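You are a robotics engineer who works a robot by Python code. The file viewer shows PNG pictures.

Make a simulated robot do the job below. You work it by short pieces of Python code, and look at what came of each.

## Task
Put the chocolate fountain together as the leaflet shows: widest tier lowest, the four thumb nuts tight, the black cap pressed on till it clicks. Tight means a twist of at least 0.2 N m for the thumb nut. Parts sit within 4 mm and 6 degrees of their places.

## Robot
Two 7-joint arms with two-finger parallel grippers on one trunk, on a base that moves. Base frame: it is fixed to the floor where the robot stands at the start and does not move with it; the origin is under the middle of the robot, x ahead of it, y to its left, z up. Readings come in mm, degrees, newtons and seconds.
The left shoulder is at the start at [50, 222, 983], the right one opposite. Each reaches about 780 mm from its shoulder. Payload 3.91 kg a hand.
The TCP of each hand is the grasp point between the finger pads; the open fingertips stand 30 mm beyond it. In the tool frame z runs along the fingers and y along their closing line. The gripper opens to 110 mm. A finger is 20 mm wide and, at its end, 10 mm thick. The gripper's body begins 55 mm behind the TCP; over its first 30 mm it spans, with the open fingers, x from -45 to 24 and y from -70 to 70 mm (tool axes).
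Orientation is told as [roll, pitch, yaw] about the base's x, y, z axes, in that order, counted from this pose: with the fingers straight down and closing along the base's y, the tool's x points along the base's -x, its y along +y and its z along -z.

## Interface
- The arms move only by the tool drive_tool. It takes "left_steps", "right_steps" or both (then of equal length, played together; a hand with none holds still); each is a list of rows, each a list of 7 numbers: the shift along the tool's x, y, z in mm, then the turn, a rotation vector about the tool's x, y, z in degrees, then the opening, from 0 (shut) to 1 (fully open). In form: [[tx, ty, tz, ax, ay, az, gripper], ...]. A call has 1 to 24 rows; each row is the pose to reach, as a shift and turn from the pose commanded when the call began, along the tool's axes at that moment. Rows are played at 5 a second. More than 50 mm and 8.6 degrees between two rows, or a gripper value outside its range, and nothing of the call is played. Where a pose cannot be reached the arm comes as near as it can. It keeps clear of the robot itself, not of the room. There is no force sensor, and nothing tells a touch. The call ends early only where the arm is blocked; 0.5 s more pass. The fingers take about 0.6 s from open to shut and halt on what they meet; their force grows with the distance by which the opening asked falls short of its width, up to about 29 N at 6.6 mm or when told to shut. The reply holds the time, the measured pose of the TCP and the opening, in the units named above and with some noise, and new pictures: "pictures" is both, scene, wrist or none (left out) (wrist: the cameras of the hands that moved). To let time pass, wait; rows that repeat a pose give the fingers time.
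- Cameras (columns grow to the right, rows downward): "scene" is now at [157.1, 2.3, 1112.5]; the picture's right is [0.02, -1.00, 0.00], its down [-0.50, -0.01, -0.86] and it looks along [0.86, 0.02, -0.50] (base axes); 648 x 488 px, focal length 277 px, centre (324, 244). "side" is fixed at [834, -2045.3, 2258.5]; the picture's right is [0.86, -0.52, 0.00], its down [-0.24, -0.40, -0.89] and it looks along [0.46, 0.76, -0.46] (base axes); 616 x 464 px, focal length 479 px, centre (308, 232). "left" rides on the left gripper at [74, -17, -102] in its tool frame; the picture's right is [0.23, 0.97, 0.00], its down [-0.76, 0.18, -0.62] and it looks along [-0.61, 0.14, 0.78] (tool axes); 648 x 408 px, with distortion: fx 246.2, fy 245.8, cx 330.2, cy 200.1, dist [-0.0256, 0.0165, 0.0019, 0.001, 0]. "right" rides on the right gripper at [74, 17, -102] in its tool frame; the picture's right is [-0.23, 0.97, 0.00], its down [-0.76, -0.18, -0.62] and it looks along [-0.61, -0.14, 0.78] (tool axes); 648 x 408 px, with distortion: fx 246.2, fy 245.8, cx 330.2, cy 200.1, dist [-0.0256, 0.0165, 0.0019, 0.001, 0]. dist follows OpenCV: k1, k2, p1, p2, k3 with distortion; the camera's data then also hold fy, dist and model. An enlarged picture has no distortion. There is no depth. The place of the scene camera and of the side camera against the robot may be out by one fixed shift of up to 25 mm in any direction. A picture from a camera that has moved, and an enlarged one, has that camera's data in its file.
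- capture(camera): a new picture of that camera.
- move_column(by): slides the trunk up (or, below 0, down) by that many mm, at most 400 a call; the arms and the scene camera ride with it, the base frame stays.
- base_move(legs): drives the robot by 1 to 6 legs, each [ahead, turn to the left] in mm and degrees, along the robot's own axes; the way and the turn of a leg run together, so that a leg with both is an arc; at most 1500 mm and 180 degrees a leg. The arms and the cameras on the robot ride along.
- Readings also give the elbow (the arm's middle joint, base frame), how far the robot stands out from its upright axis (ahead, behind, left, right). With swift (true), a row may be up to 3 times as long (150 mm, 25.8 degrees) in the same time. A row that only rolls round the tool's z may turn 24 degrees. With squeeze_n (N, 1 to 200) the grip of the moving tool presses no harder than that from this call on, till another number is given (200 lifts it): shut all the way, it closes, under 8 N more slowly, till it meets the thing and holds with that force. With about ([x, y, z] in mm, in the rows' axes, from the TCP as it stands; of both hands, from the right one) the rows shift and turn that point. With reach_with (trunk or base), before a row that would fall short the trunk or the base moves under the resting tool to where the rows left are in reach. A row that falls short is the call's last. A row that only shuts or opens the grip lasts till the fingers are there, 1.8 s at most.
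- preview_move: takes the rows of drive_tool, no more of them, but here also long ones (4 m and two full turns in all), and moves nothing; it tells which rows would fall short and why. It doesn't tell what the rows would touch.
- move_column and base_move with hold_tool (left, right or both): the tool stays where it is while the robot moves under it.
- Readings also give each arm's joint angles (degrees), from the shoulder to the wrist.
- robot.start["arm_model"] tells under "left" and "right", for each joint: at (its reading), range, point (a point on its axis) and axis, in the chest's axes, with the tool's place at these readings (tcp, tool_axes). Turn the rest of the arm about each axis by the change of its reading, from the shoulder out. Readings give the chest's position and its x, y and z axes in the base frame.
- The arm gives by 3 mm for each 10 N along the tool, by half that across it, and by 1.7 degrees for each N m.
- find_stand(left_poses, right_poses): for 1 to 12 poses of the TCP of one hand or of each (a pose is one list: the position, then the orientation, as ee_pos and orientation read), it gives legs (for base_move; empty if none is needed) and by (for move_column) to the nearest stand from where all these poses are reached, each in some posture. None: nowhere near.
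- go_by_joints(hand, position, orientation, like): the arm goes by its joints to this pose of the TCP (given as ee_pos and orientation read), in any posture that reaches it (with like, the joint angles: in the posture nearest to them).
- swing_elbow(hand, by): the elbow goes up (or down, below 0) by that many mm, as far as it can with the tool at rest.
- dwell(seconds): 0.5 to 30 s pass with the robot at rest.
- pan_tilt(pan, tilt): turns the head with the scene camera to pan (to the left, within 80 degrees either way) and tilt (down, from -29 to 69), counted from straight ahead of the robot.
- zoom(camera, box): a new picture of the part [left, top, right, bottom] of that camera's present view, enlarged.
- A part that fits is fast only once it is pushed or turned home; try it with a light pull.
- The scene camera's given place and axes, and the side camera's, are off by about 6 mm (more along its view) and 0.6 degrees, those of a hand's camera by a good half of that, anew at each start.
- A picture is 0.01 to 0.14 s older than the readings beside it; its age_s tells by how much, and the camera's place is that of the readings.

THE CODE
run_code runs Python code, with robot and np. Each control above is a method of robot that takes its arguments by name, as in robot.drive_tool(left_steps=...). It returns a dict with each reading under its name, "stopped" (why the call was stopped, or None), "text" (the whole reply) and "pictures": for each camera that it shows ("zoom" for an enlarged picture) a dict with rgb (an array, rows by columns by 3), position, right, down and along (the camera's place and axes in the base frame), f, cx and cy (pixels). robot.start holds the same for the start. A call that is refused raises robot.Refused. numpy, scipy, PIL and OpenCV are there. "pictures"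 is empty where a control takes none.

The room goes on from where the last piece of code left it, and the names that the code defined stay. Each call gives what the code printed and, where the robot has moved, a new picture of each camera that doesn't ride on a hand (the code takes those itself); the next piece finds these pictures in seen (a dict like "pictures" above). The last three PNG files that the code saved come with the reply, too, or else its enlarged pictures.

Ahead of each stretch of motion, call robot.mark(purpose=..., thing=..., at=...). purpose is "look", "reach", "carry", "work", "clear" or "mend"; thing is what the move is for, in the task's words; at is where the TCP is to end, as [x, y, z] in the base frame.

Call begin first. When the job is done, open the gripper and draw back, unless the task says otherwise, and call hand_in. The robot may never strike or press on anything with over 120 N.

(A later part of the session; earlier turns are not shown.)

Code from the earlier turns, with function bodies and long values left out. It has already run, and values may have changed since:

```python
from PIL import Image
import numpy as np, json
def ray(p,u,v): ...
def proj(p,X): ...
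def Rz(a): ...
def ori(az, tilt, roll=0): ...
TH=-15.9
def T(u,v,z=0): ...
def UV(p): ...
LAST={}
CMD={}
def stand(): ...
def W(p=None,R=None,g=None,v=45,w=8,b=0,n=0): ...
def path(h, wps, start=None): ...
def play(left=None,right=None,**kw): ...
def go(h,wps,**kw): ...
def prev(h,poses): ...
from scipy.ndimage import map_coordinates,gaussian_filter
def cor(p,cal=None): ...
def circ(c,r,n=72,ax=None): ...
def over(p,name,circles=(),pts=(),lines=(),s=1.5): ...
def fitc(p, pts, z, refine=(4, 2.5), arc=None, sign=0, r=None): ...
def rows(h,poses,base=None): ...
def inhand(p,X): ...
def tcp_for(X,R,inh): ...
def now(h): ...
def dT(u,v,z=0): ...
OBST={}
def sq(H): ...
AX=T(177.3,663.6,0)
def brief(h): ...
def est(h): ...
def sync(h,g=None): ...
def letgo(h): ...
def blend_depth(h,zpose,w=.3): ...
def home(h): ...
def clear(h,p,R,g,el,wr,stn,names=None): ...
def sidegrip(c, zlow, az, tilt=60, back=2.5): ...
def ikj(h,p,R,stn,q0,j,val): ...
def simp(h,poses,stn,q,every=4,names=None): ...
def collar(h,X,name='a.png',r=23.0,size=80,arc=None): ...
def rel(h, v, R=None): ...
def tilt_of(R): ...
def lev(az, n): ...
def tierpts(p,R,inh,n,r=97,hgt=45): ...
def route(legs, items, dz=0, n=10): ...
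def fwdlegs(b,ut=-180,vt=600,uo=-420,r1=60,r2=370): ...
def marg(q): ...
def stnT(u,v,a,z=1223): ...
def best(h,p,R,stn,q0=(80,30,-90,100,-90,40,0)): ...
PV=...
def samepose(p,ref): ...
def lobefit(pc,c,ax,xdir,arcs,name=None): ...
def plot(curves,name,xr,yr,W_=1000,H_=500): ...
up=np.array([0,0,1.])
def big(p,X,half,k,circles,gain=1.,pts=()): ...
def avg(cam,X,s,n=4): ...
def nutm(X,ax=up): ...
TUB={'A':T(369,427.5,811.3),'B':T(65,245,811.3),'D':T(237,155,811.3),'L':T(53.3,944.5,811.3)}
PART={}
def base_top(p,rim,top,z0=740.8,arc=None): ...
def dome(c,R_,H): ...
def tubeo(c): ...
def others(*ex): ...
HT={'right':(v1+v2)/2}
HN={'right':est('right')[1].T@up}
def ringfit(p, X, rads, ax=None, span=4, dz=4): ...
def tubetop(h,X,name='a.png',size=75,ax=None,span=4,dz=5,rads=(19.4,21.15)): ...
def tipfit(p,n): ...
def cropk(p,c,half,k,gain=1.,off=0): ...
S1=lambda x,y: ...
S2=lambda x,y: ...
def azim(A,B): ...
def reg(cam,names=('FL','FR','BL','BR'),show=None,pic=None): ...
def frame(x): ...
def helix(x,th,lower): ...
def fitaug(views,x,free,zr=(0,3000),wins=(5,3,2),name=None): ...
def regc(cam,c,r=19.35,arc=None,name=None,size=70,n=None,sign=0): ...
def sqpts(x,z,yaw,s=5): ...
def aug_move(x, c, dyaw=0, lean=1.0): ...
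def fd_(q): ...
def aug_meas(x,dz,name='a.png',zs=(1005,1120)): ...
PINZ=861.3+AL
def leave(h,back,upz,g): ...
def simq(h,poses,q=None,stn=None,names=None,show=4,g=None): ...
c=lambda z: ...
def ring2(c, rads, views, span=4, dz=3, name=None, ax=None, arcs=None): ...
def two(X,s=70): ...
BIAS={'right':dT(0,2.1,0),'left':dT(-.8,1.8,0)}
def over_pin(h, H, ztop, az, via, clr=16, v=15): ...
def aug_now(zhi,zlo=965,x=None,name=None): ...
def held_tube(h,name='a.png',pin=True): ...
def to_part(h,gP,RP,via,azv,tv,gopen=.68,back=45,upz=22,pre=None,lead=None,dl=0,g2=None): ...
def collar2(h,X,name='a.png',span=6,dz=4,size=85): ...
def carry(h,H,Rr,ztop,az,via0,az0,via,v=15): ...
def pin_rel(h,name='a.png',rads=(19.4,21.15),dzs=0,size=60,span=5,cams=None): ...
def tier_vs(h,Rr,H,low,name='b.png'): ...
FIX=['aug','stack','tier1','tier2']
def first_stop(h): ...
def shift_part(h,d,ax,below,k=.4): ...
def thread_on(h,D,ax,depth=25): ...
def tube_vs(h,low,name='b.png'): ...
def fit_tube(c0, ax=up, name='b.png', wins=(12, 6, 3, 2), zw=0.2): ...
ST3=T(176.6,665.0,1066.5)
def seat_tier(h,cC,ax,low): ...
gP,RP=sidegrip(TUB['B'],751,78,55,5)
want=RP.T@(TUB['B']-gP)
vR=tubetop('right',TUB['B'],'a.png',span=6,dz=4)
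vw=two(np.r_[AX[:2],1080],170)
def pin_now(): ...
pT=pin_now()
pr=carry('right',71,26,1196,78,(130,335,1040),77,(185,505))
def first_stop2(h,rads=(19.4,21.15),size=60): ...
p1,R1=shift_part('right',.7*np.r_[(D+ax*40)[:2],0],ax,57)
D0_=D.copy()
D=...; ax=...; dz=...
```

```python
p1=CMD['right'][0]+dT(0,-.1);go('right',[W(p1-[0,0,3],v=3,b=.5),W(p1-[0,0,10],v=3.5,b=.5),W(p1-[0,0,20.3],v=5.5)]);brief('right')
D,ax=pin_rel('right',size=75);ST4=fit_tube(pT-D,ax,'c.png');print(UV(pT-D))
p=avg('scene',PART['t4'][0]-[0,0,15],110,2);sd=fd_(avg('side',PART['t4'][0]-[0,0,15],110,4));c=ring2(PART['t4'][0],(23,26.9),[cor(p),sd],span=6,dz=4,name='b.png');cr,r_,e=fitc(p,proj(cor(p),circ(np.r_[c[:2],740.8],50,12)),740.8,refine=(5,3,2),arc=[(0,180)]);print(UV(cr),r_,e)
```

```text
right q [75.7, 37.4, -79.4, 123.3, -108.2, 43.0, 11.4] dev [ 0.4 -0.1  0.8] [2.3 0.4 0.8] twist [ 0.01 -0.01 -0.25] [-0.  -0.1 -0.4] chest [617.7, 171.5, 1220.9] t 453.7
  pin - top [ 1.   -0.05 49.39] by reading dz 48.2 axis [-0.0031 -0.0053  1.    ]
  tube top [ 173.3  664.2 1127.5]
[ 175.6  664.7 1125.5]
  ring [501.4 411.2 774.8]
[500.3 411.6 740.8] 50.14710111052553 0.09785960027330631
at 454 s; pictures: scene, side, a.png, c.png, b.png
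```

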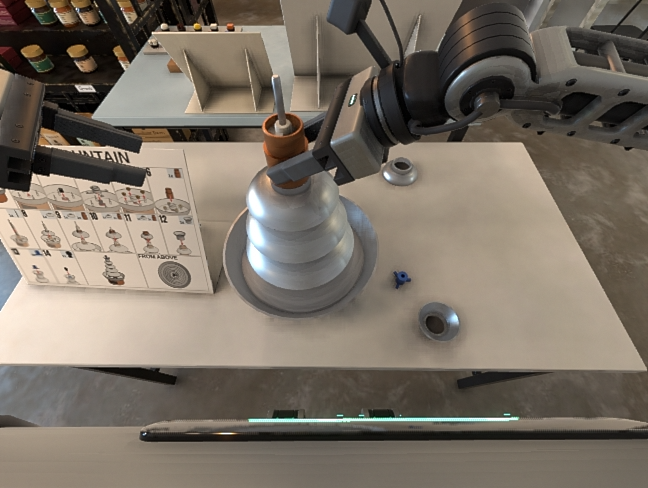

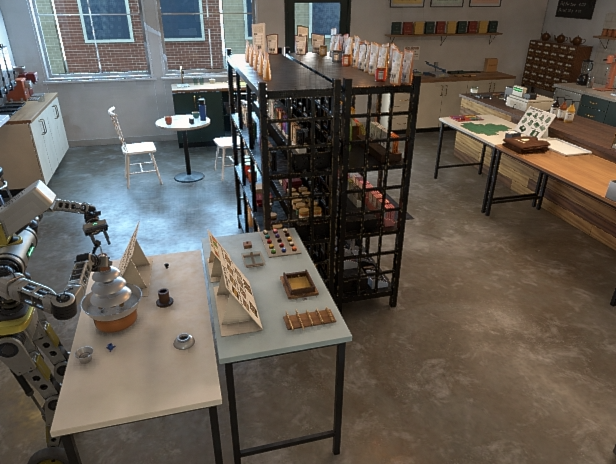

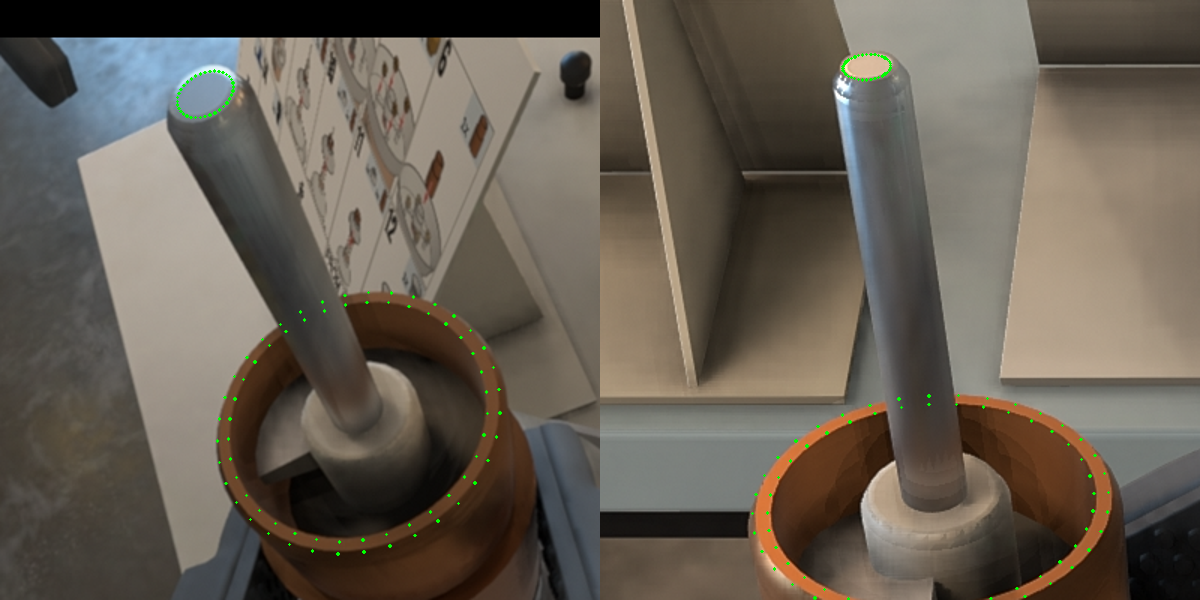

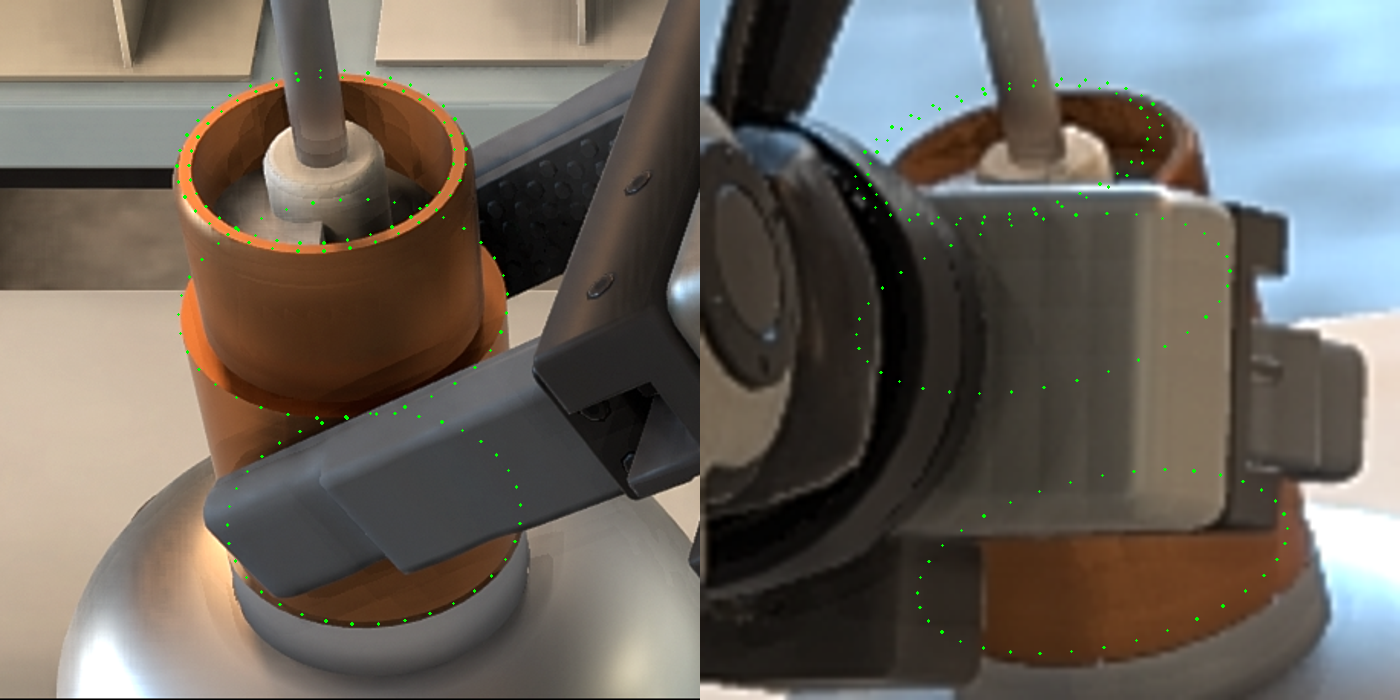

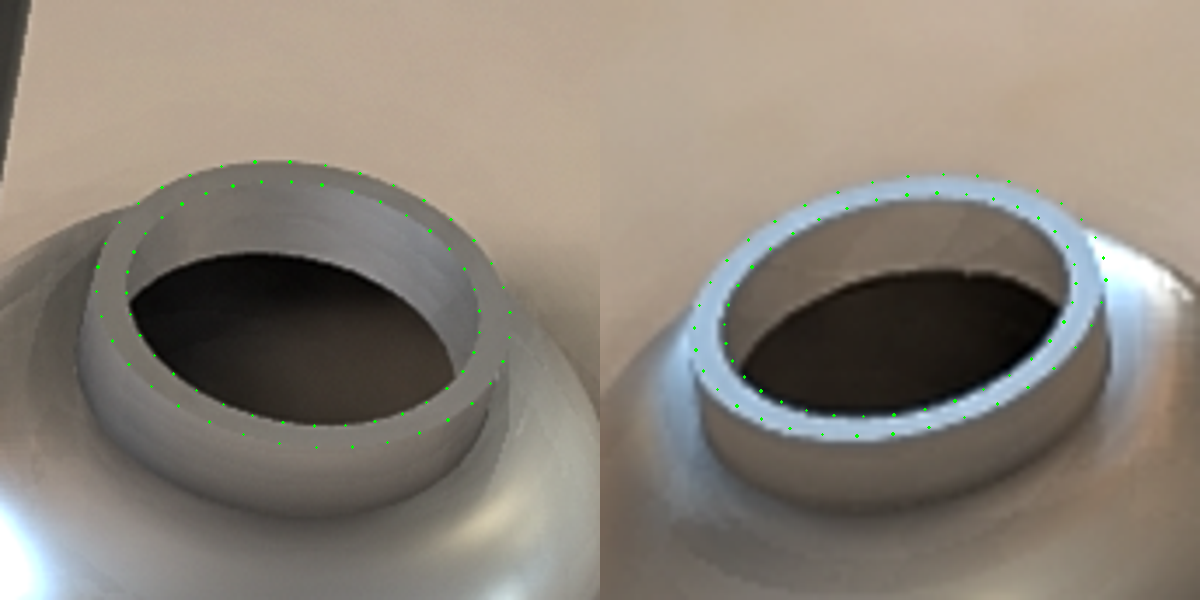

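```python
PART['t4']=(T(501,411.3,774.4),50.1);OBST['t4']=dome(PART['t4'][0],50.1,34);ST4=T(176.8,664.8,1124.6);OBST['stack']=np.vstack([OBST['stack'],tubeo(ST4)]);sync('right')
for dzc in(0,-40):
  stn=stand();stn[3]+=dzc
  for azp,tl_ in((5,55),(15,55),(22,55),(15,62),(15,50)):
    gP,RP=sidegrip(PART['t4'][0],PART['t4'][0][2]-8.8,azp,tl_,2.5);pr=to_part('right',gP,RP,(330,470,1020),52,55,gopen=.7,pre=gP);print('==',dzc,azp,tl_,end='');q=simq('right',pr,stn=stn,names=others('t4',*FIX),show=0)
```

```text
== 0 5 55  n 18 end [  48   10  -50   28 -163   14   32] el [  80.  342. 1031.] err 5.5 step 15.0 margin 1.0 min j6 14.0 clear (111, 'bowl', 'f2', 9)
== 0 15 55  n 18 end [  58   14  -98   26 -121    0   31] el [ 101.  324. 1064.] err 0 step 23.0 margin 17.0 min j6 0.0 clear (111, 'bowl', 'f2', 9)
== 0 22 55  n 18 end [ 52   9 -47  15 -72  17 -71] el [  93.  345. 1047.] err 0 step 34.0 margin 13.0 min j6 13.0 clear (112, 'bowl', 'f2', 9)
== 0 15 62  n 18 end [  49   13  -69   25 -148   -4   30] el [  81.  327. 1035.] err 0 step 14.0 margin 14.0 min j6 4.0 clear (110, 'bowl', 'f2', 9)
== 0 15 50  n 18 end [  55   12  -71   23 -105   13  -10] el [  97.  333. 1055.] err 0 step 22.0 margin 17.0 min j6 13.0 clear (113, 'bowl', 'f2', 8)
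== -40 5 55  n 18 end [  58   21  -85   45 -163   22   68] el [  97.  290. 1032.] err 4.4 step 12.0 margin 1.0 min j6 22.0 clear (111, 'bowl', 'f2', 9)
== -40 15 55  n 18 end [  53   22  -71   44 -141   15   28] el [  84.  283. 1016.] err 0 step 8.0 margin 17.0 min j6 15.0 clear (111, 'bowl', 'f2', 9)
== -40 22 55  n 18 end [ 55  23 -75  39 -97  11 -16] el [  89.  281. 1024.] err 0 step 14.0 margin 17.0 min j6 11.0 clear (112, 'bowl', 'f2', 9)
== -40 15 62  n 18 end [  46   21  -58   44 -157    9   31] el [ 65. 288. 990.] err 0 step 11.0 margin 7.0 min j6 9.0 clear (110, 'bowl', 'f2', 9)
== -40 15 50  n 18 end [  58   21  -78   42 -128   18   22] el [  97.  288. 1032.] err 0 step 9.0 margin 17.0 min j6 18.0 clear (113, 'bowl', 'f2', 8)
at 454 s; pictures: none, as the robot has not moved
```

```python
gP,RP=sidegrip(PART['t4'][0],PART['t4'][0][2]-8.8,18,50,2.5);pr=to_part('right',gP,RP,(330,470,1020),52,53,gopen=.7,pre=gP+[0,0,8]);q=simq('right',pr,names=others('t4',*FIX),show=3);simq('right',pr[1:],names=FIX,show=0);simq('right',pr,names=['t4'],show=0)
t=robot.preview_move(right_steps=rows('right',pr+[(gP,RP,.6)]))['text'];print(t)
if t.startswith('every'):
    robot.mark(purpose='reach',thing='smallest tier',at=gP.round().tolist());play(right=pr);brief('right')
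    want=RP.T@(PART['t4'][0]-gP);vR=collar2('right',PART['t4'][0],'a.png');print(want);ST4=fit_tube(ST4);pT=pin_now()
```

```text
0 [  76   37  -79  123 -108   43   11] 0.0 [  97.  213. 1164.]
    3 [ 76  49 -77 127 -99  42   4] 0.0 [  62.  165. 1175.]
    6 [  72   55  -79  114 -100   36   -2] 0.0 [  36.  144. 1166.]
    9 [  67   51  -81   95 -107   31    2] 0.0 [  44.  158. 1143.]
    12 [  61   37  -81   68 -119   27   15] 0.0 [  75.  213. 1103.]
    15 [  57   22  -81   40 -111   16    4] 0.0 [  95.  284. 1071.]
  n 17 end [ 55  14 -72  26 -97  14 -19] el [  97.  323. 1058.] err 0 step 23.0 margin 17.0 min j6 14.0 clear (113, 'bowl', 'f2', 8)
  n 16 end [ 55  14 -72  26 -97  14 -19] el [  97.  323. 1058.] err 0 step 23.0 margin 17.0 min j6 14.0 clear (13, 'stack', 'f2', 0)
  n 17 end [ 55  14 -72  26 -97  14 -19] el [  97.  323. 1058.] err 0 step 23.0 margin 17.0 min j6 14.0 clear (12, 't4', 'f1', 16)
every row is in reach
  right q [55.9, 14.1, -75.4, 25.0, -92.6, 13.5, -20.5] dev [ 0.4 -1.5 -1.5] [ 0.  -1.1 -1.4] twist [-0.25  0.2   0.08] [-0.4  0.2  0. ] chest [619.0, 171.7, 1220.4] t 458.1
  collar [503.3 411.8 774.9] 0.024 in hand [-8.09 -1.31 27.89] rel [-0.38  1.33  2.82]
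[-4.86577792  0.         22.42835793]
  tube top [ 176.4  665.  1124.9]
  pin [ 176.6  665.  1174.9] 0.74
at 458 s; pictures: scene, side, a.png, b.png
```

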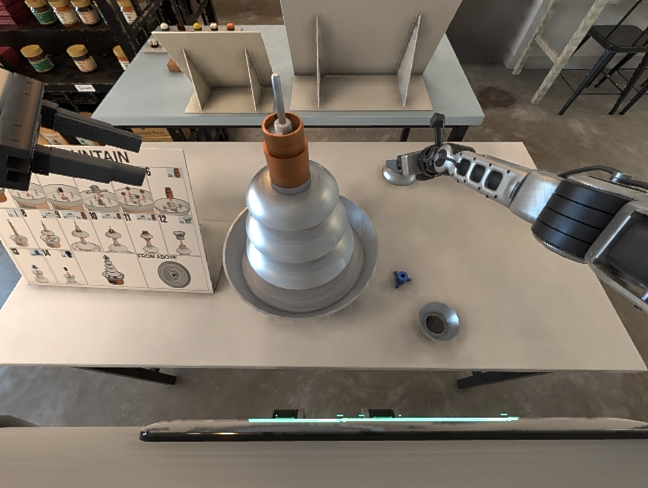

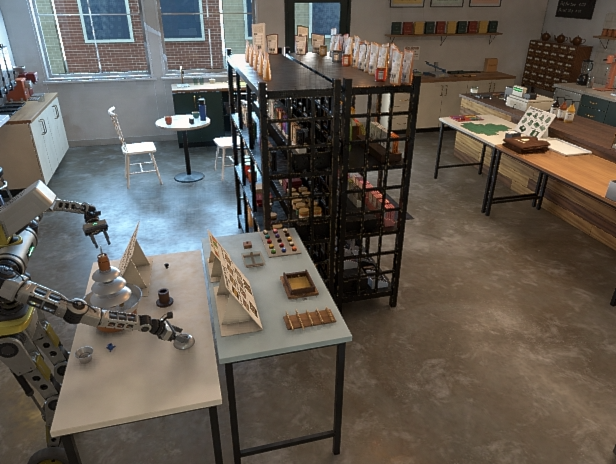

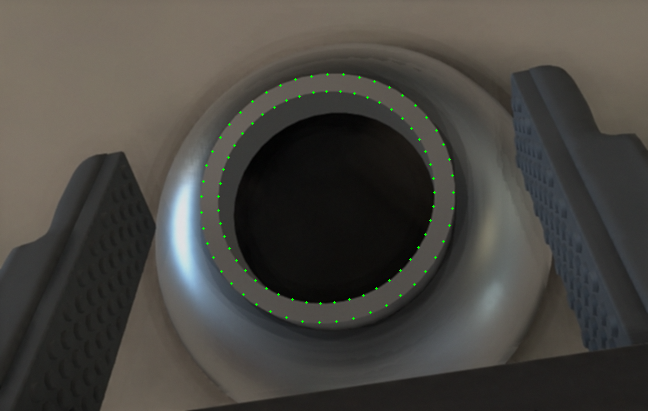

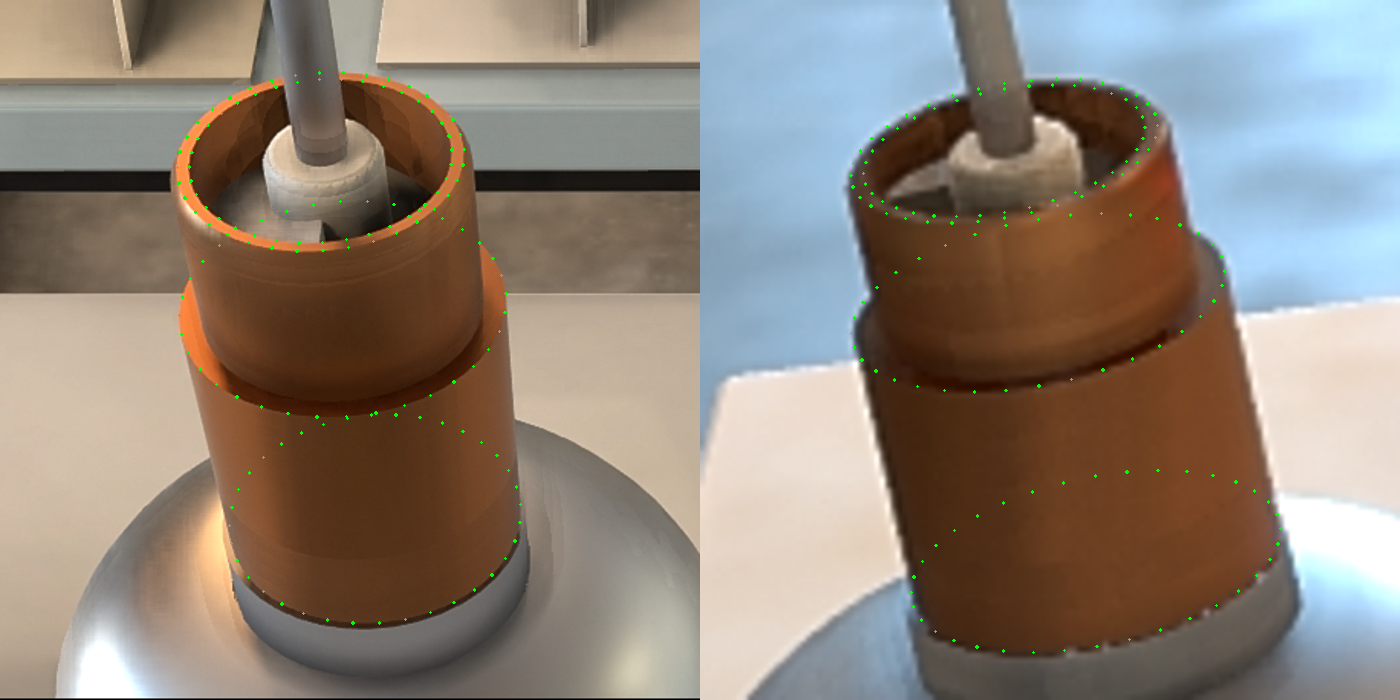

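```python
p_,R_,g=CMD['right'];p2=p_+R_@(vR-want);play(right=[((p_+2*p2)/3,R_,.64),(p2,R_,.6),(p2,R_,.55),(p2,R_,0)]);print(LAST['right_width']);brief('right')
a_,R_=now('right');HT['right']=collar2('right',a_+R_@want,'c.png',span=3,dz=3);HN['right']=est('right')[1].T@up
if np.linalg.norm(HT['right']-want)<2.2 and 51<LAST['right_width']<55:
    OBST.pop('t4');sync('right');pr=carry('right',34,50.1,1145,76,(365,430,1010),48,(235,520));simq('right',pr,g=.48,show=0,names=others('aug','stack'));prev('right',pr)
    robot.mark(purpose='carry',thing='smallest tier',at=(pr[-1][0]-[0,0,34]).round().tolist());play(right=pr);brief('right')
    a_,R_=now('right');v=collar2('right',a_+R_@HT['right'],'c.png',span=2,dz=2);D,ax=pin_rel('right',rads=(23,26.9),size=85);cC,ax=tier_vs('right',50.1,34,ST4);print(UV(pT-D))
```

```text
53.0
  right q [55.4, 10.0, -68.7, 17.8, -85.2, 14.5, -35.1] dev [-0.2 -0.4 -1.3] [-0.2 -0.1 -0.8] twist [-0.12  0.33  0.17] [-0.4  0.3  0.1] chest [619.0, 171.8, 1220.3] t 460.0
  collar [501.8 412.7 774.6] 0.025 in hand [-5.59 -0.16 22.21] rel [-3.08  0.18  8.4 ]
  load clearance [253, 246, 235, 213, 182, 155, 137, 133, 143, 133, 122, 125, 110, 94, 71, 40, 23, 29, 42, 47, 42, 32, 24, 22, 20, 19]
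  n 26 end [ 87  34 -73 121 -96  56  16] el [ 115.  230. 1214.] err 0 step 22.1 margin 23.0 min j6 14.0 clear (84, 'tier3', 'f2', 25)
every row is in reach
  right q [98.0, 35.5, -84.9, 121.9, -93.3, 46.4, 17.5] dev [-2.6 -0.6 -0.7] [-2.3 -1.2 -0.4] twist [ 0.06 -0.33 -0.23] [-0.  -0.5 -0.5] chest [619.1, 171.8, 1220.4] t 466.3
  collar [ 174.5  661.7 1144.4] 0.023 in hand [-5.51 -0.11 22.22] rel [-3.06  0.17  8.45]
  pin - top [ 1.85  1.81 29.98] by reading dz 30.4 axis [-0.0053 -0.0026  1.    ]
  by rim [ 175.  663. 1143.] err 0.15 [60, 63] by hand [ 174.4  663.7 1144.4] below [ 176.4  665.  1124.9] axis [-0.0053 -0.0026  1.    ]
[ 174.7  663.2 1144.9]
at 466 s; pictures: scene, side, c.png, a.png, b.png
```

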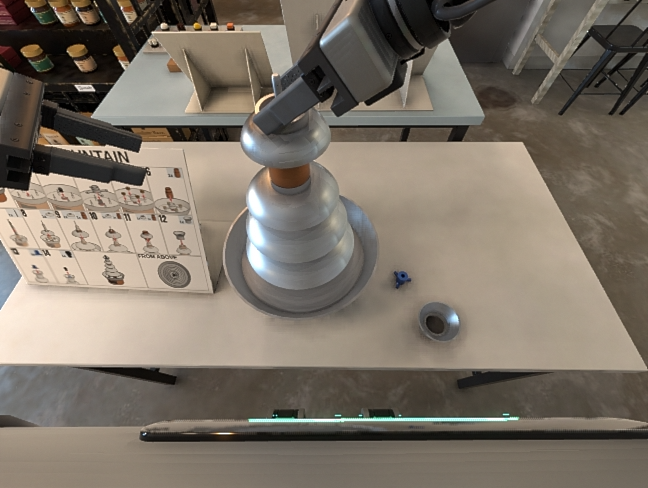

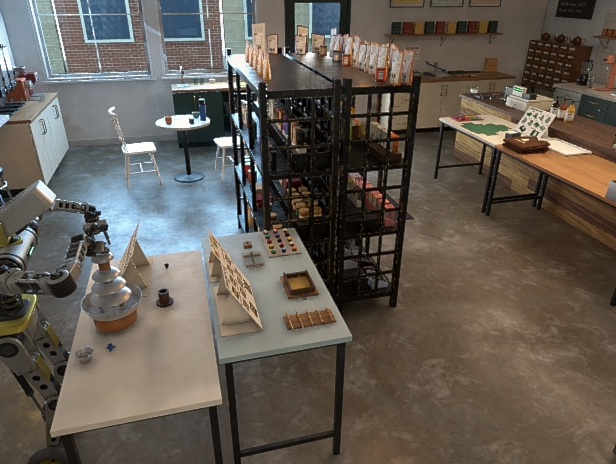

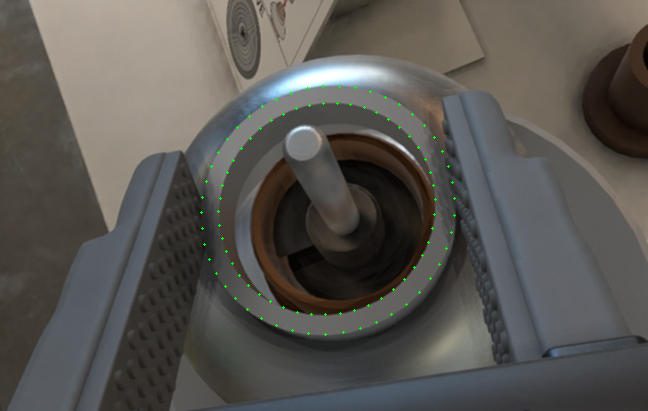

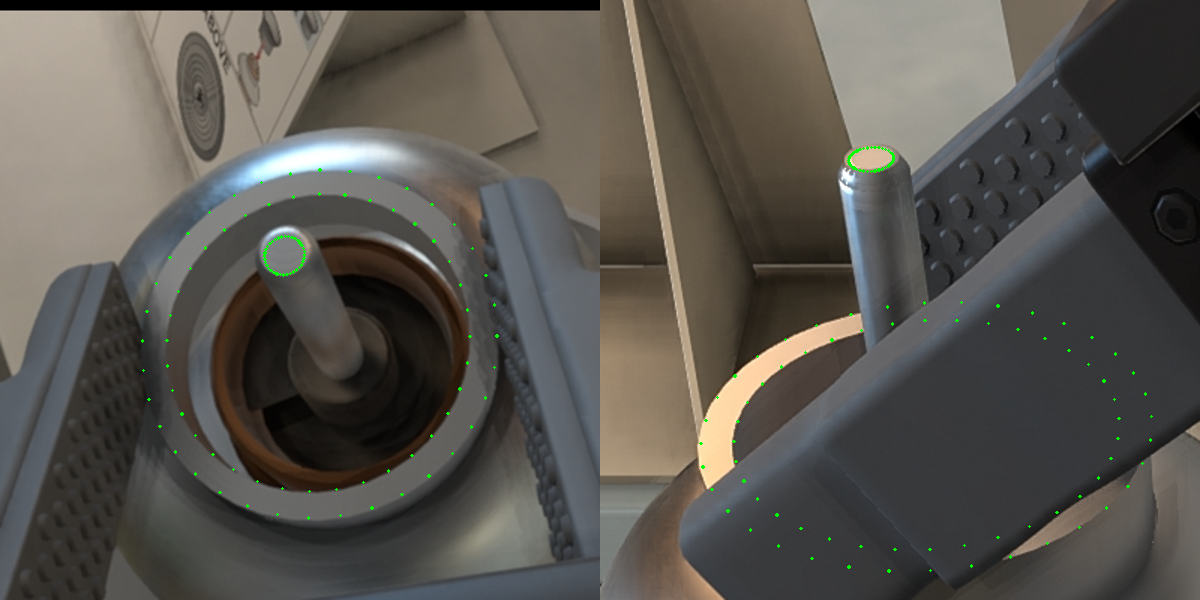

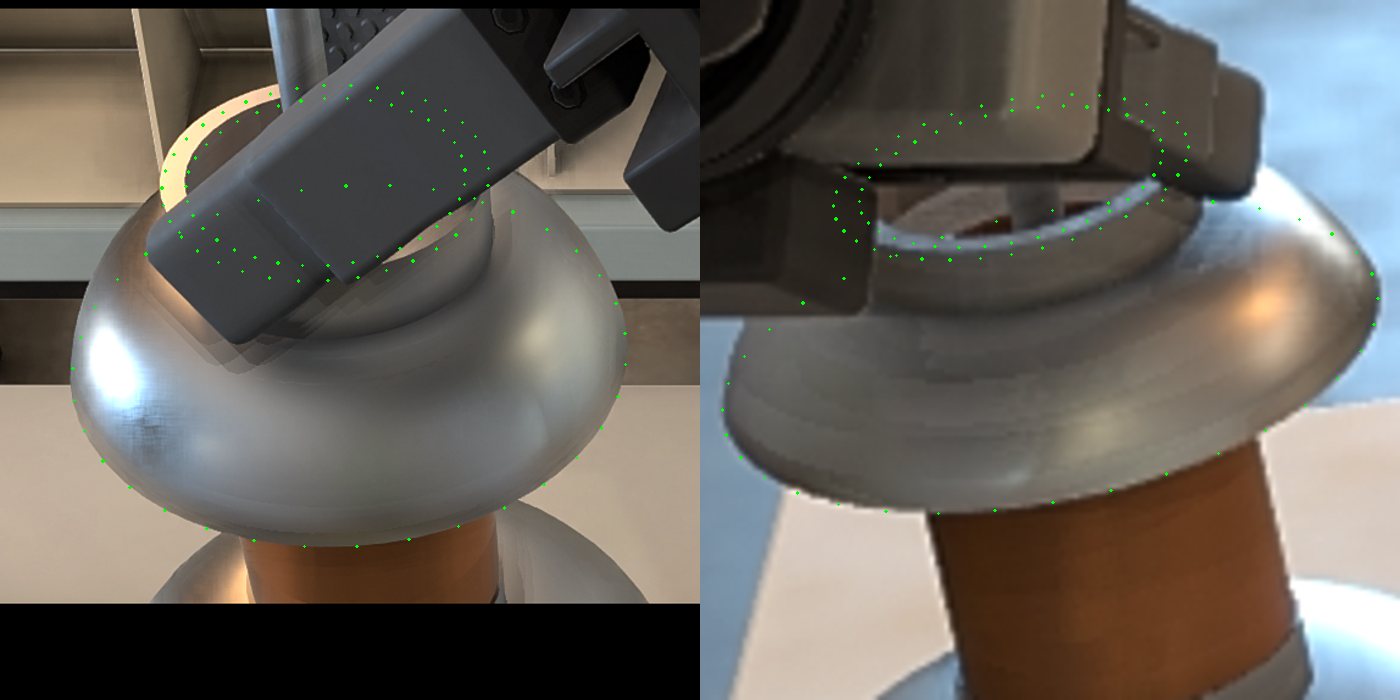

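```python
seat_tier('right',T(174.7,663.0,1144.6),ax,ST4);D,ax=pin_rel('right',rads=(23,26.9),size=100);print(UV(pT-D))
cr=PART['crown'][0];c1=avg('scene',cr-[0,0,20],100,2);c2=fd_(avg('side',cr-[0,0,20],100,6))
cr=ring2(cr,(38,40.1),[cor(c1),c2],span=3,dz=3)
cs=[(cr,40.1),(cr,38),(np.r_[cr[:2],740.3],26),(np.r_[cr[:2],760],26)]
Image.fromarray(np.hstack([big(c1,cr-[0,0,20],175,2,cs),big(c2,cr-[0,0,20],70,5,cs)])).save('b.png');over(PV['crown'],'c.png',s=1.5)
```

```text
right q [95.5, 35.6, -88.6, 122.6, -98.6, 42.8, 18.7] dev [-1.7  0.3  1.7] [-1.3 -2.   2.9] twist [ 0.5  -0.58 -0.23] [ 0.5 -0.8 -0.3] chest [617.7, 171.7, 1218.1] t 468.4
  pin - top [ 0.64 -1.59 66.71] by reading dz 63.1 axis [-0.0052 -0.01    0.9999]
[ 175.9  666.6 1108.2]
  ring [ 64.  405.  782.7]
at 468 s; pictures: scene, side, a.png, b.png, c.png
```

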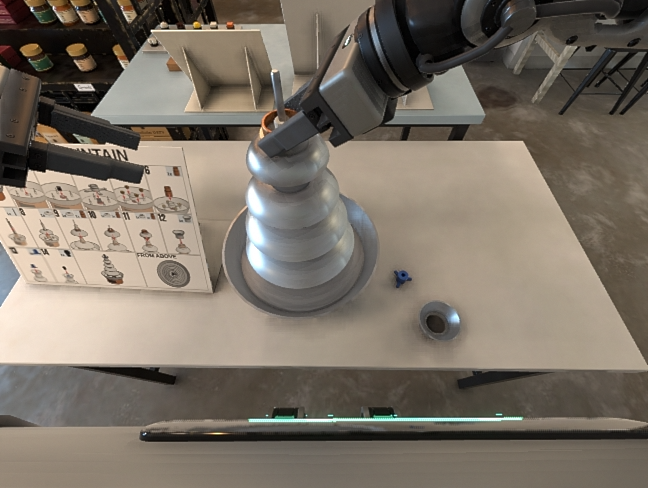

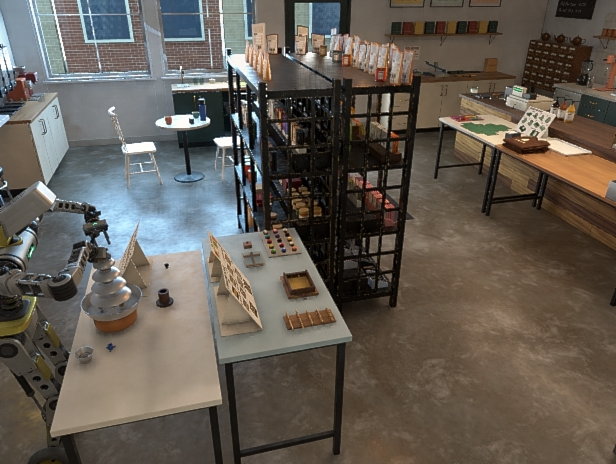

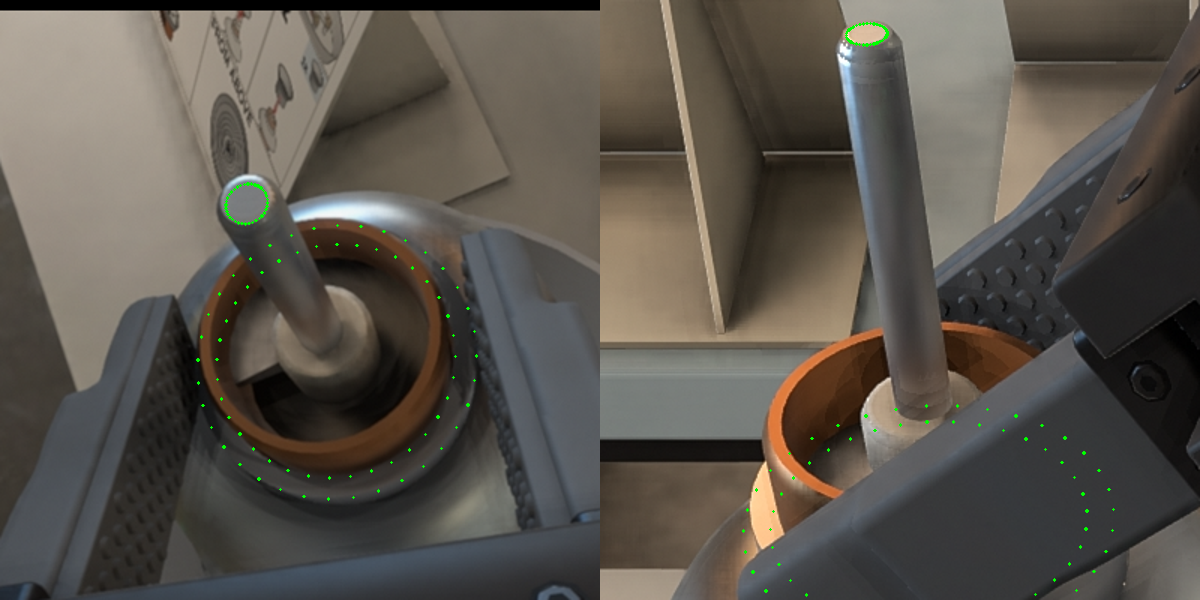

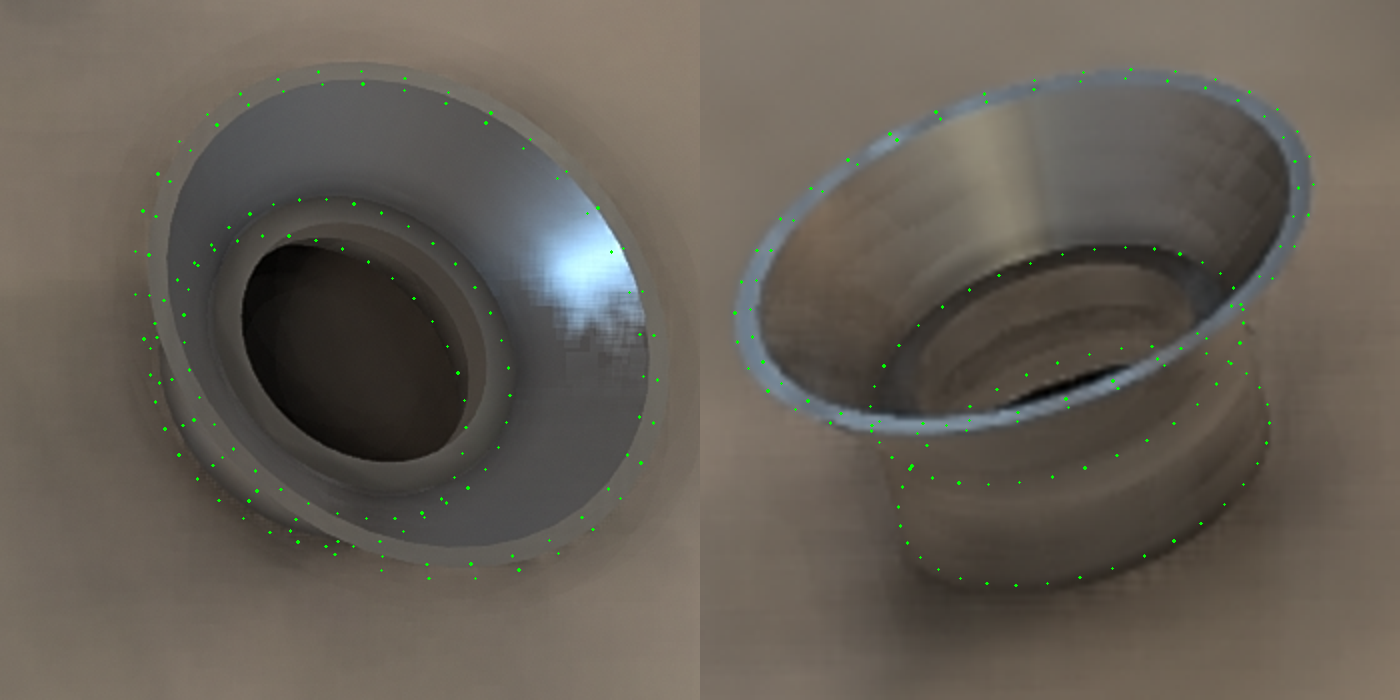

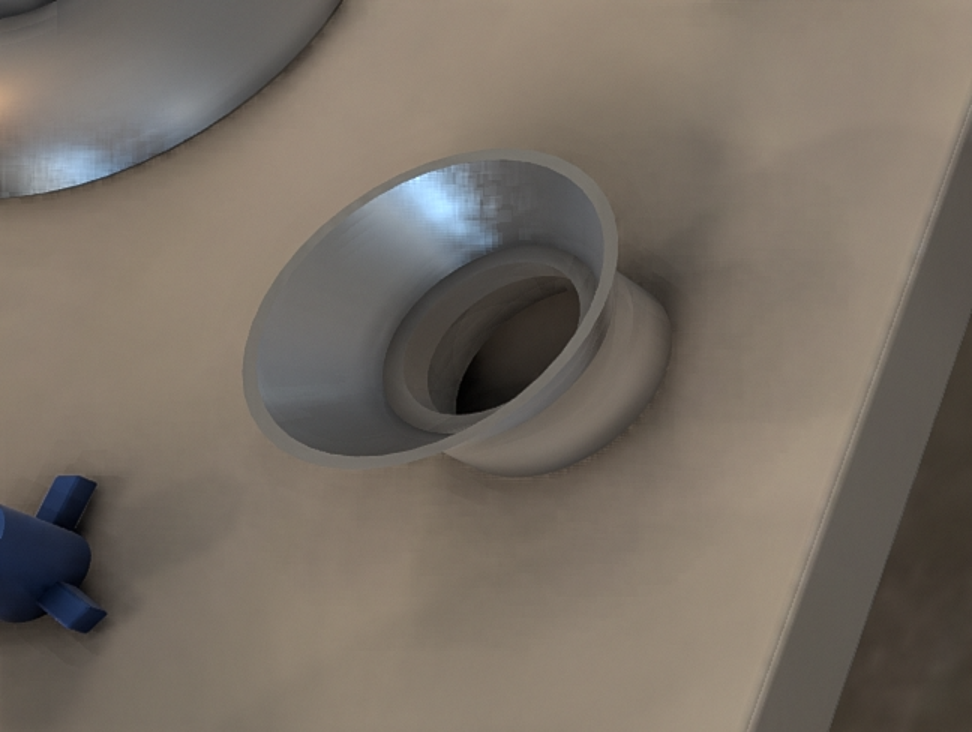

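```python
OBST['tier4']=dome(np.r_[AX[:2],1111],50,34);FIX.append('tier4');sync('right');CR=T(65.2,403.3,782.4)
want=np.array([0,0,17.])
for azp,tl_ in((78,40),(78,50),(90,40),(65,40),(78,30)):
    RP=ori(TH+azp,tl_,180);gP=tcp_for(CR,RP,want);pr=to_part('right',gP,RP,(135,440,1040),78,(50+tl_)/2,gopen=.7,g2=.95,upz=30,back=50,pre=gP-RP[:,2]*8,lead=gP-RP[:,2]*75+[0,0,25]);print('==',azp,tl_);q=simq('right',pr,names=others('crown',*FIX),show=0);simq('right',pr[1:],names=FIX,show=0)
    RQ=ori(TH+78,tl_,180);gQ=tcp_for(np.r_[AX[:2],1240],RQ,want);ps2=path('right',[W(gP+[0,0,70],v=25,b=1),W(T(120,420,1040),ori(TH+78,tl_,180),v=44,b=2),W(T(170,520,1245),RQ,v=44,b=2),W(gQ,RQ,v=40,b=1),W(gQ-[0,0,87],v=40)],start=(gP,RP,.73));simq('right',ps2,q,names=others('crown',*FIX),show=0)
```

```text
== 78 40
  n 18 end [  54   74 -113  116  -85   12  -59] el [ -65.   94. 1153.] err 0 step 11.0 margin 9.0 min j6 12.0 clear (56, 'blue', 'f1', 17)
  n 17 end [  54   74 -113  116  -85   12  -59] el [ -65.   94. 1153.] err 0 step 11.0 margin 9.0 min j6 12.0 clear (15, 'tier4', 'f1', 0)
  n 18 end [105  30 -87 114 -81  54  11] el [ 114.  248. 1287.] err 0 step 8.0 margin 7.0 min j6 14.0 clear (66, 'blue', 'f1', 0)
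== 78 50
  n 18 end [  42   74 -103  109  -24   16 -124] el [ -80.   93. 1142.] err 0 step 13.0 margin 9.0 min j6 16.0 clear (57, 'blue', 'f1', 17)
  n 17 end [  42   74 -103  109  -24   16 -124] el [ -80.   93. 1142.] err 0 step 13.0 margin 9.0 min j6 16.0 clear (15, 'tier4', 'f1', 0)
  n 18 end [108  35 -95 120 -83  38  11] el [ 100.  224. 1293.] err 0 step 16.0 margin 8.0 min j6 15.0 clear (67, 'blue', 'f1', 0)
== 90 40
  n 17 end [  54   72 -109  112  -70   23  -82] el [ -56.   97. 1148.] err 0 step 12.0 margin 9.0 min j6 23.0 clear (46, 'blue', 'f1', 16)
  n 16 end [  54   72 -109  112  -70   23  -82] el [ -56.   97. 1148.] err 0 step 12.0 margin 9.0 min j6 23.0 clear (15, 'tier4', 'f1', 0)
  n 18 end [105  30 -87 114 -81  54  11] el [ 114.  248. 1287.] err 0 step 10.0 margin 7.0 min j6 25.0 clear (61, 'blue', 'f1', 0)
== 65 40
  n 18 end [  36   76  -98  120 -146   10    5] el [ -90.   90. 1144.] err 0 step 12.0 margin 7.0 min j6 10.0 clear (70, 'blue', 'f1', 17)
  n 17 end [  36   76  -98  120 -146   10    5] el [ -90.   90. 1144.] err 0 step 12.0 margin 7.0 min j6 10.0 clear (15, 'tier4', 'f1', 0)
  n 18 end [ 97  29 -79 114 -86  61  12] el [ 123.  252. 1255.] err 0 step 17.0 margin 6.0 min j6 13.0 clear (75, 'blue', 'f1', 0)
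== 78 30
  n 17 end [  56   72 -112  121 -122   24  -20] el [ -55.   98. 1151.] err 0 step 9.0 margin 8.0 min j6 24.0 clear (55, 'blue', 'f1', 16)
  n 16 end [  56   72 -112  121 -122   24  -20] el [ -55.   98. 1151.] err 0 step 9.0 margin 8.0 min j6 24.0 clear (15, 'tier4', 'f1', 0)
  n 18 end [107  24 -86 108 -77  65  10] el [ 123.  277. 1301.] err 0 step 8.0 margin 6.0 min j6 27.0 clear (65, 'blue', 'f1', 0)
at 468 s; pictures: none, as the robot has not moved
```

```python
RP=ori(TH+84,33,180);gP=tcp_for(CR,RP,want);pr=to_part('right',gP,RP,(140,440,1040),80,42,gopen=.7,g2=.94,upz=30,back=50,pre=gP-RP[:,2]*8,lead=gP-RP[:,2]*75+[0,0,25]);q=simq('right',pr,names=others('crown',*FIX),show=0);simq('right',pr,names=['crown'],show=0);simq('right',pr[1:],names=FIX,show=0)
t=robot.preview_move(right_steps=rows('right',pr))['text'];print(t)
def crown_in(h,X,name='a.png',ax=None,span=6,dz=4):
    p=avg(h,X,105,2);c=ringfit(p,X,(37.6,40.1),ax,span,dz);c1,r1,e=fitc(p,proj(cor(p),circ(c,40.1,24)),c[2],refine=(2.5,1.5));c2,r2,e2=fitc(p,proj(cor(p),circ(c,37.6,24)),c[2],refine=(2.5,1.5))
    cl=ringfit(p,c-[0,0,22],(19.4,),ax,3,.01);over(p,name,circles=[(c1,r1),(c2,r2),(cl,19.4)],s=1.5);print('  crown',UV(c),UV(c1),round(r1,2),round(e,2),round(r2,2),round(e2,2),'ledge - rim',(Rz(TH).T@(cl-c1)).round(2),'in hand',inhand(p,c1).round(2));return inhand(p,c1)
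if t.startswith('every'):
    robot.mark(purpose='reach',thing='crown',at=gP.round().tolist());play(right=pr);brief('right');vR=crown_in('right',CR)
    vw=two(np.r_[AX[:2],1110],120);c=ring2(np.r_[ST4[:2],1111],(26.9,),vw,span=2,dz=2,name='b.png');ST4=ring2(ST4,(19.4,21.15),vw,span=2,dz=2,name='c.png');pT=pin_now()
```

```text
n 17 end [  57   72 -112  118 -103   22  -43] el [ -54.   97. 1153.] err 0 step 10.0 margin 10.0 min j6 22.0 clear (50, 'blue', 'f1', 16)
  n 17 end [  57   72 -112  118 -103   22  -43] el [ -54.   97. 1153.] err 0 step 10.0 margin 10.0 min j6 22.0 clear (11, 'crown', 'f1', 16)
  n 16 end [  57   72 -112  118 -103   22  -43] el [ -54.   97. 1153.] err 0 step 10.0 margin 10.0 min j6 22.0 clear (15, 'tier4', 'f1', 0)
every row is in reach
  right q [58.5, 72.3, -113.1, 117.8, -101.6, 23.1, -44.5] dev [-0.  -3.6 -1.1] [ 0.1 -3.7 -1. ] twist [-0.28  0.61  0.17] [-0.2  0.5  0.2] chest [617.3, 171.9, 1217.2] t 472.4
  crown [ 66.5 401.7 782.1] [ 66.4 401.7 782.1] 40.41 0.03 37.4 0.03 ledge - rim [ -0.11   0.43 -21.94] in hand [ 2.25  0.28 25.32]
  ring [ 176.7  664.7 1112. ]
  ring [ 177.   665.3 1124.6]
  pin [ 176.7  664.9 1174.9] 0.78
at 472 s; pictures: scene, side, a.png, b.png, c.png
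```

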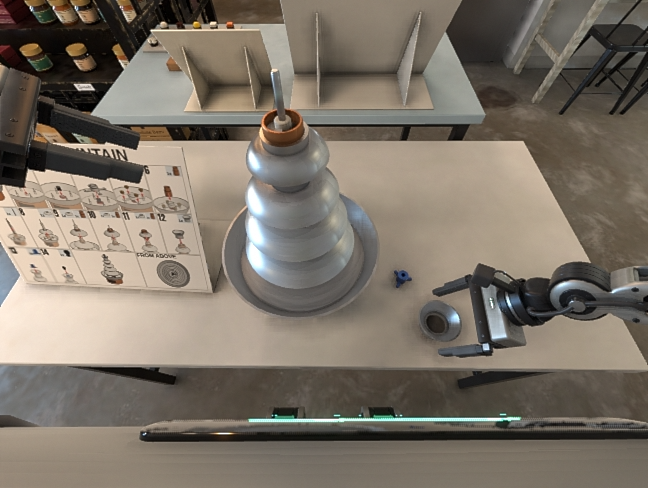

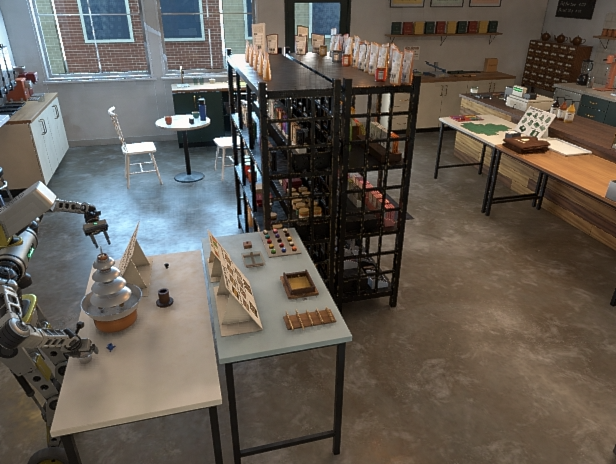

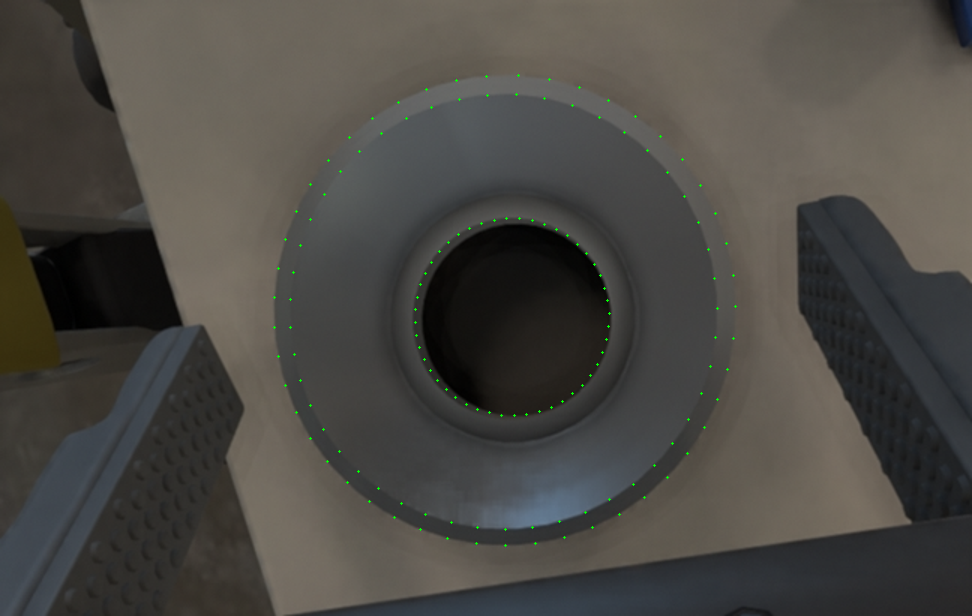

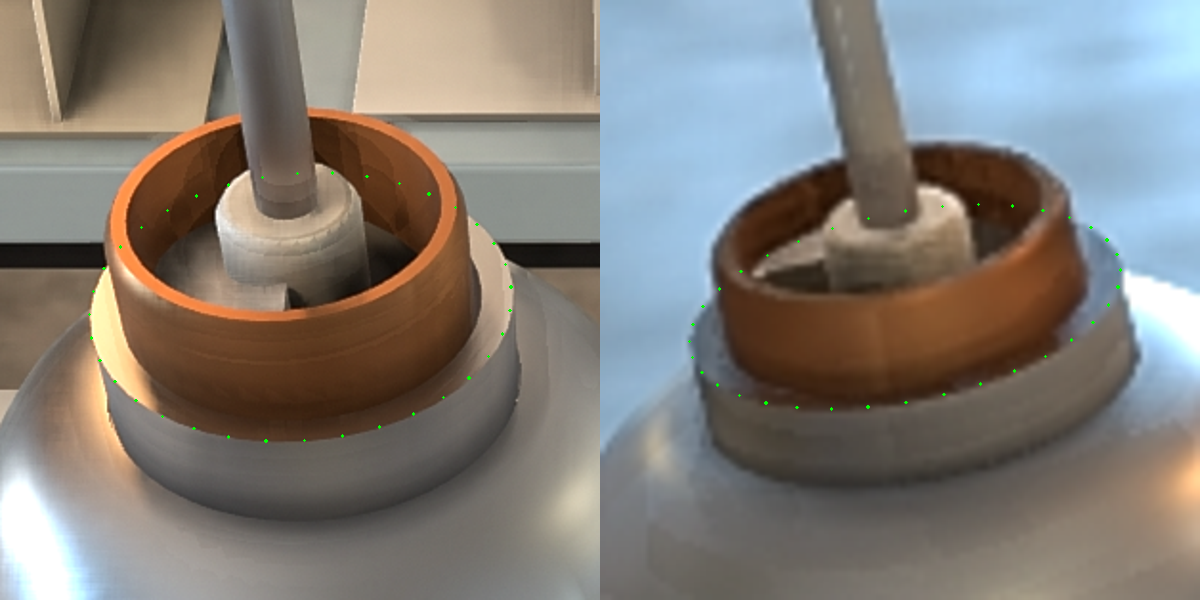

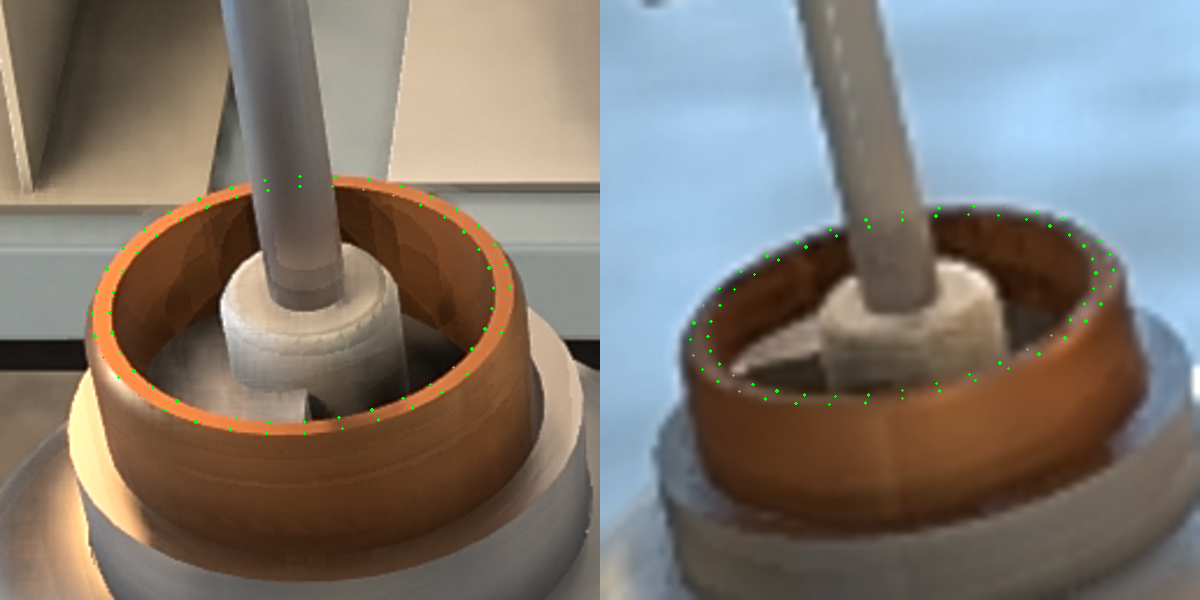

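```python
p_,R_,g=CMD['right'];p2=p_+R_@(vR-want);play(right=[(p2,R_,.88),(p2,R_,.8),(p2,R_,0)]);print(LAST['right_width']);brief('right')
a_,R_=now('right');HT['right']=crown_in('right',a_+R_@want,'c.png',span=3,dz=3);HN['right']=est('right')[1].T@up
if np.linalg.norm(HT['right']-want)<3 and 76<LAST['right_width']<82:
    OBST.pop('crown');sync('right');pr=carry('right',42,40.4,1173,78,(120,425,1040),80,(170,520));simq('right',pr,g=.73,show=0,names=others('aug','stack'));prev('right',pr)
    robot.mark(purpose='carry',thing='crown',at=(pr[-1][0]-[0,0,19]).round().tolist());play(right=pr);brief('right');print(LAST['right_width'])
    a_,R_=now('right');v=crown_in('right',a_+R_@HT['right'],'a.png',span=2,dz=2);vw=two(np.r_[AX[:2],1150],110);cC=ring2(a_+R_@HT['right']+BIAS['right'],(37.4,40.4),vw,name='b.png',span=3,dz=2)
```

```text
77.1
  right q [57.7, 70.6, -112.8, 117.0, -103.8, 22.7, -42.0] dev [-0.3 -4.1 -0.7] [ 0.6 -4.3  0.5] twist [-0.35  0.7   0.11] [-0.4  0.5  0.1] chest [617.3, 171.9, 1217.2] t 473.9
  crown [ 66.1 401.4 782.2] [ 66.1 401.3 782.2] 40.42 0.05 37.44 0.03 ledge - rim [  0.66   0.38 -22.06] in hand [-0.05 -0.3  17.37]
  load clearance [132, 125, 112, 98, 86, 81, 96, 114, 107, 104, 94, 99, 89, 59, 31, 24, 31, 37, 36, 34, 33, 25, 17]
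  n 23 end [109  25 -85 108 -74  65   9] el [ 117.  270. 1308.] err 0 step 7.0 margin 7.0 min j6 24.0 clear (48, 'tier4', 'f1', 22)
every row is in reach
  right q [108.4, 25.1, -84.2, 108.8, -74.7, 65.0, 9.6] dev [-4.5  1.4  1.1] [-2.8  2.6  0.1] twist [ 0.01 -0.17  0.34] [ 0.1 -0.3  0.4] chest [617.3, 171.9, 1216.9] t 478.9
77.1
  crown [ 172.1  662.9 1174.2] [ 172.   663.  1174.2] 40.39 0.05 37.41 0.03 ledge - rim [ -0.2    0.79 -21.93] in hand [ 0.06 -0.27 17.35]
  ring [ 175.   665.4 1174.3]
at 479 s; pictures: scene, side, c.png, a.png, b.png
```

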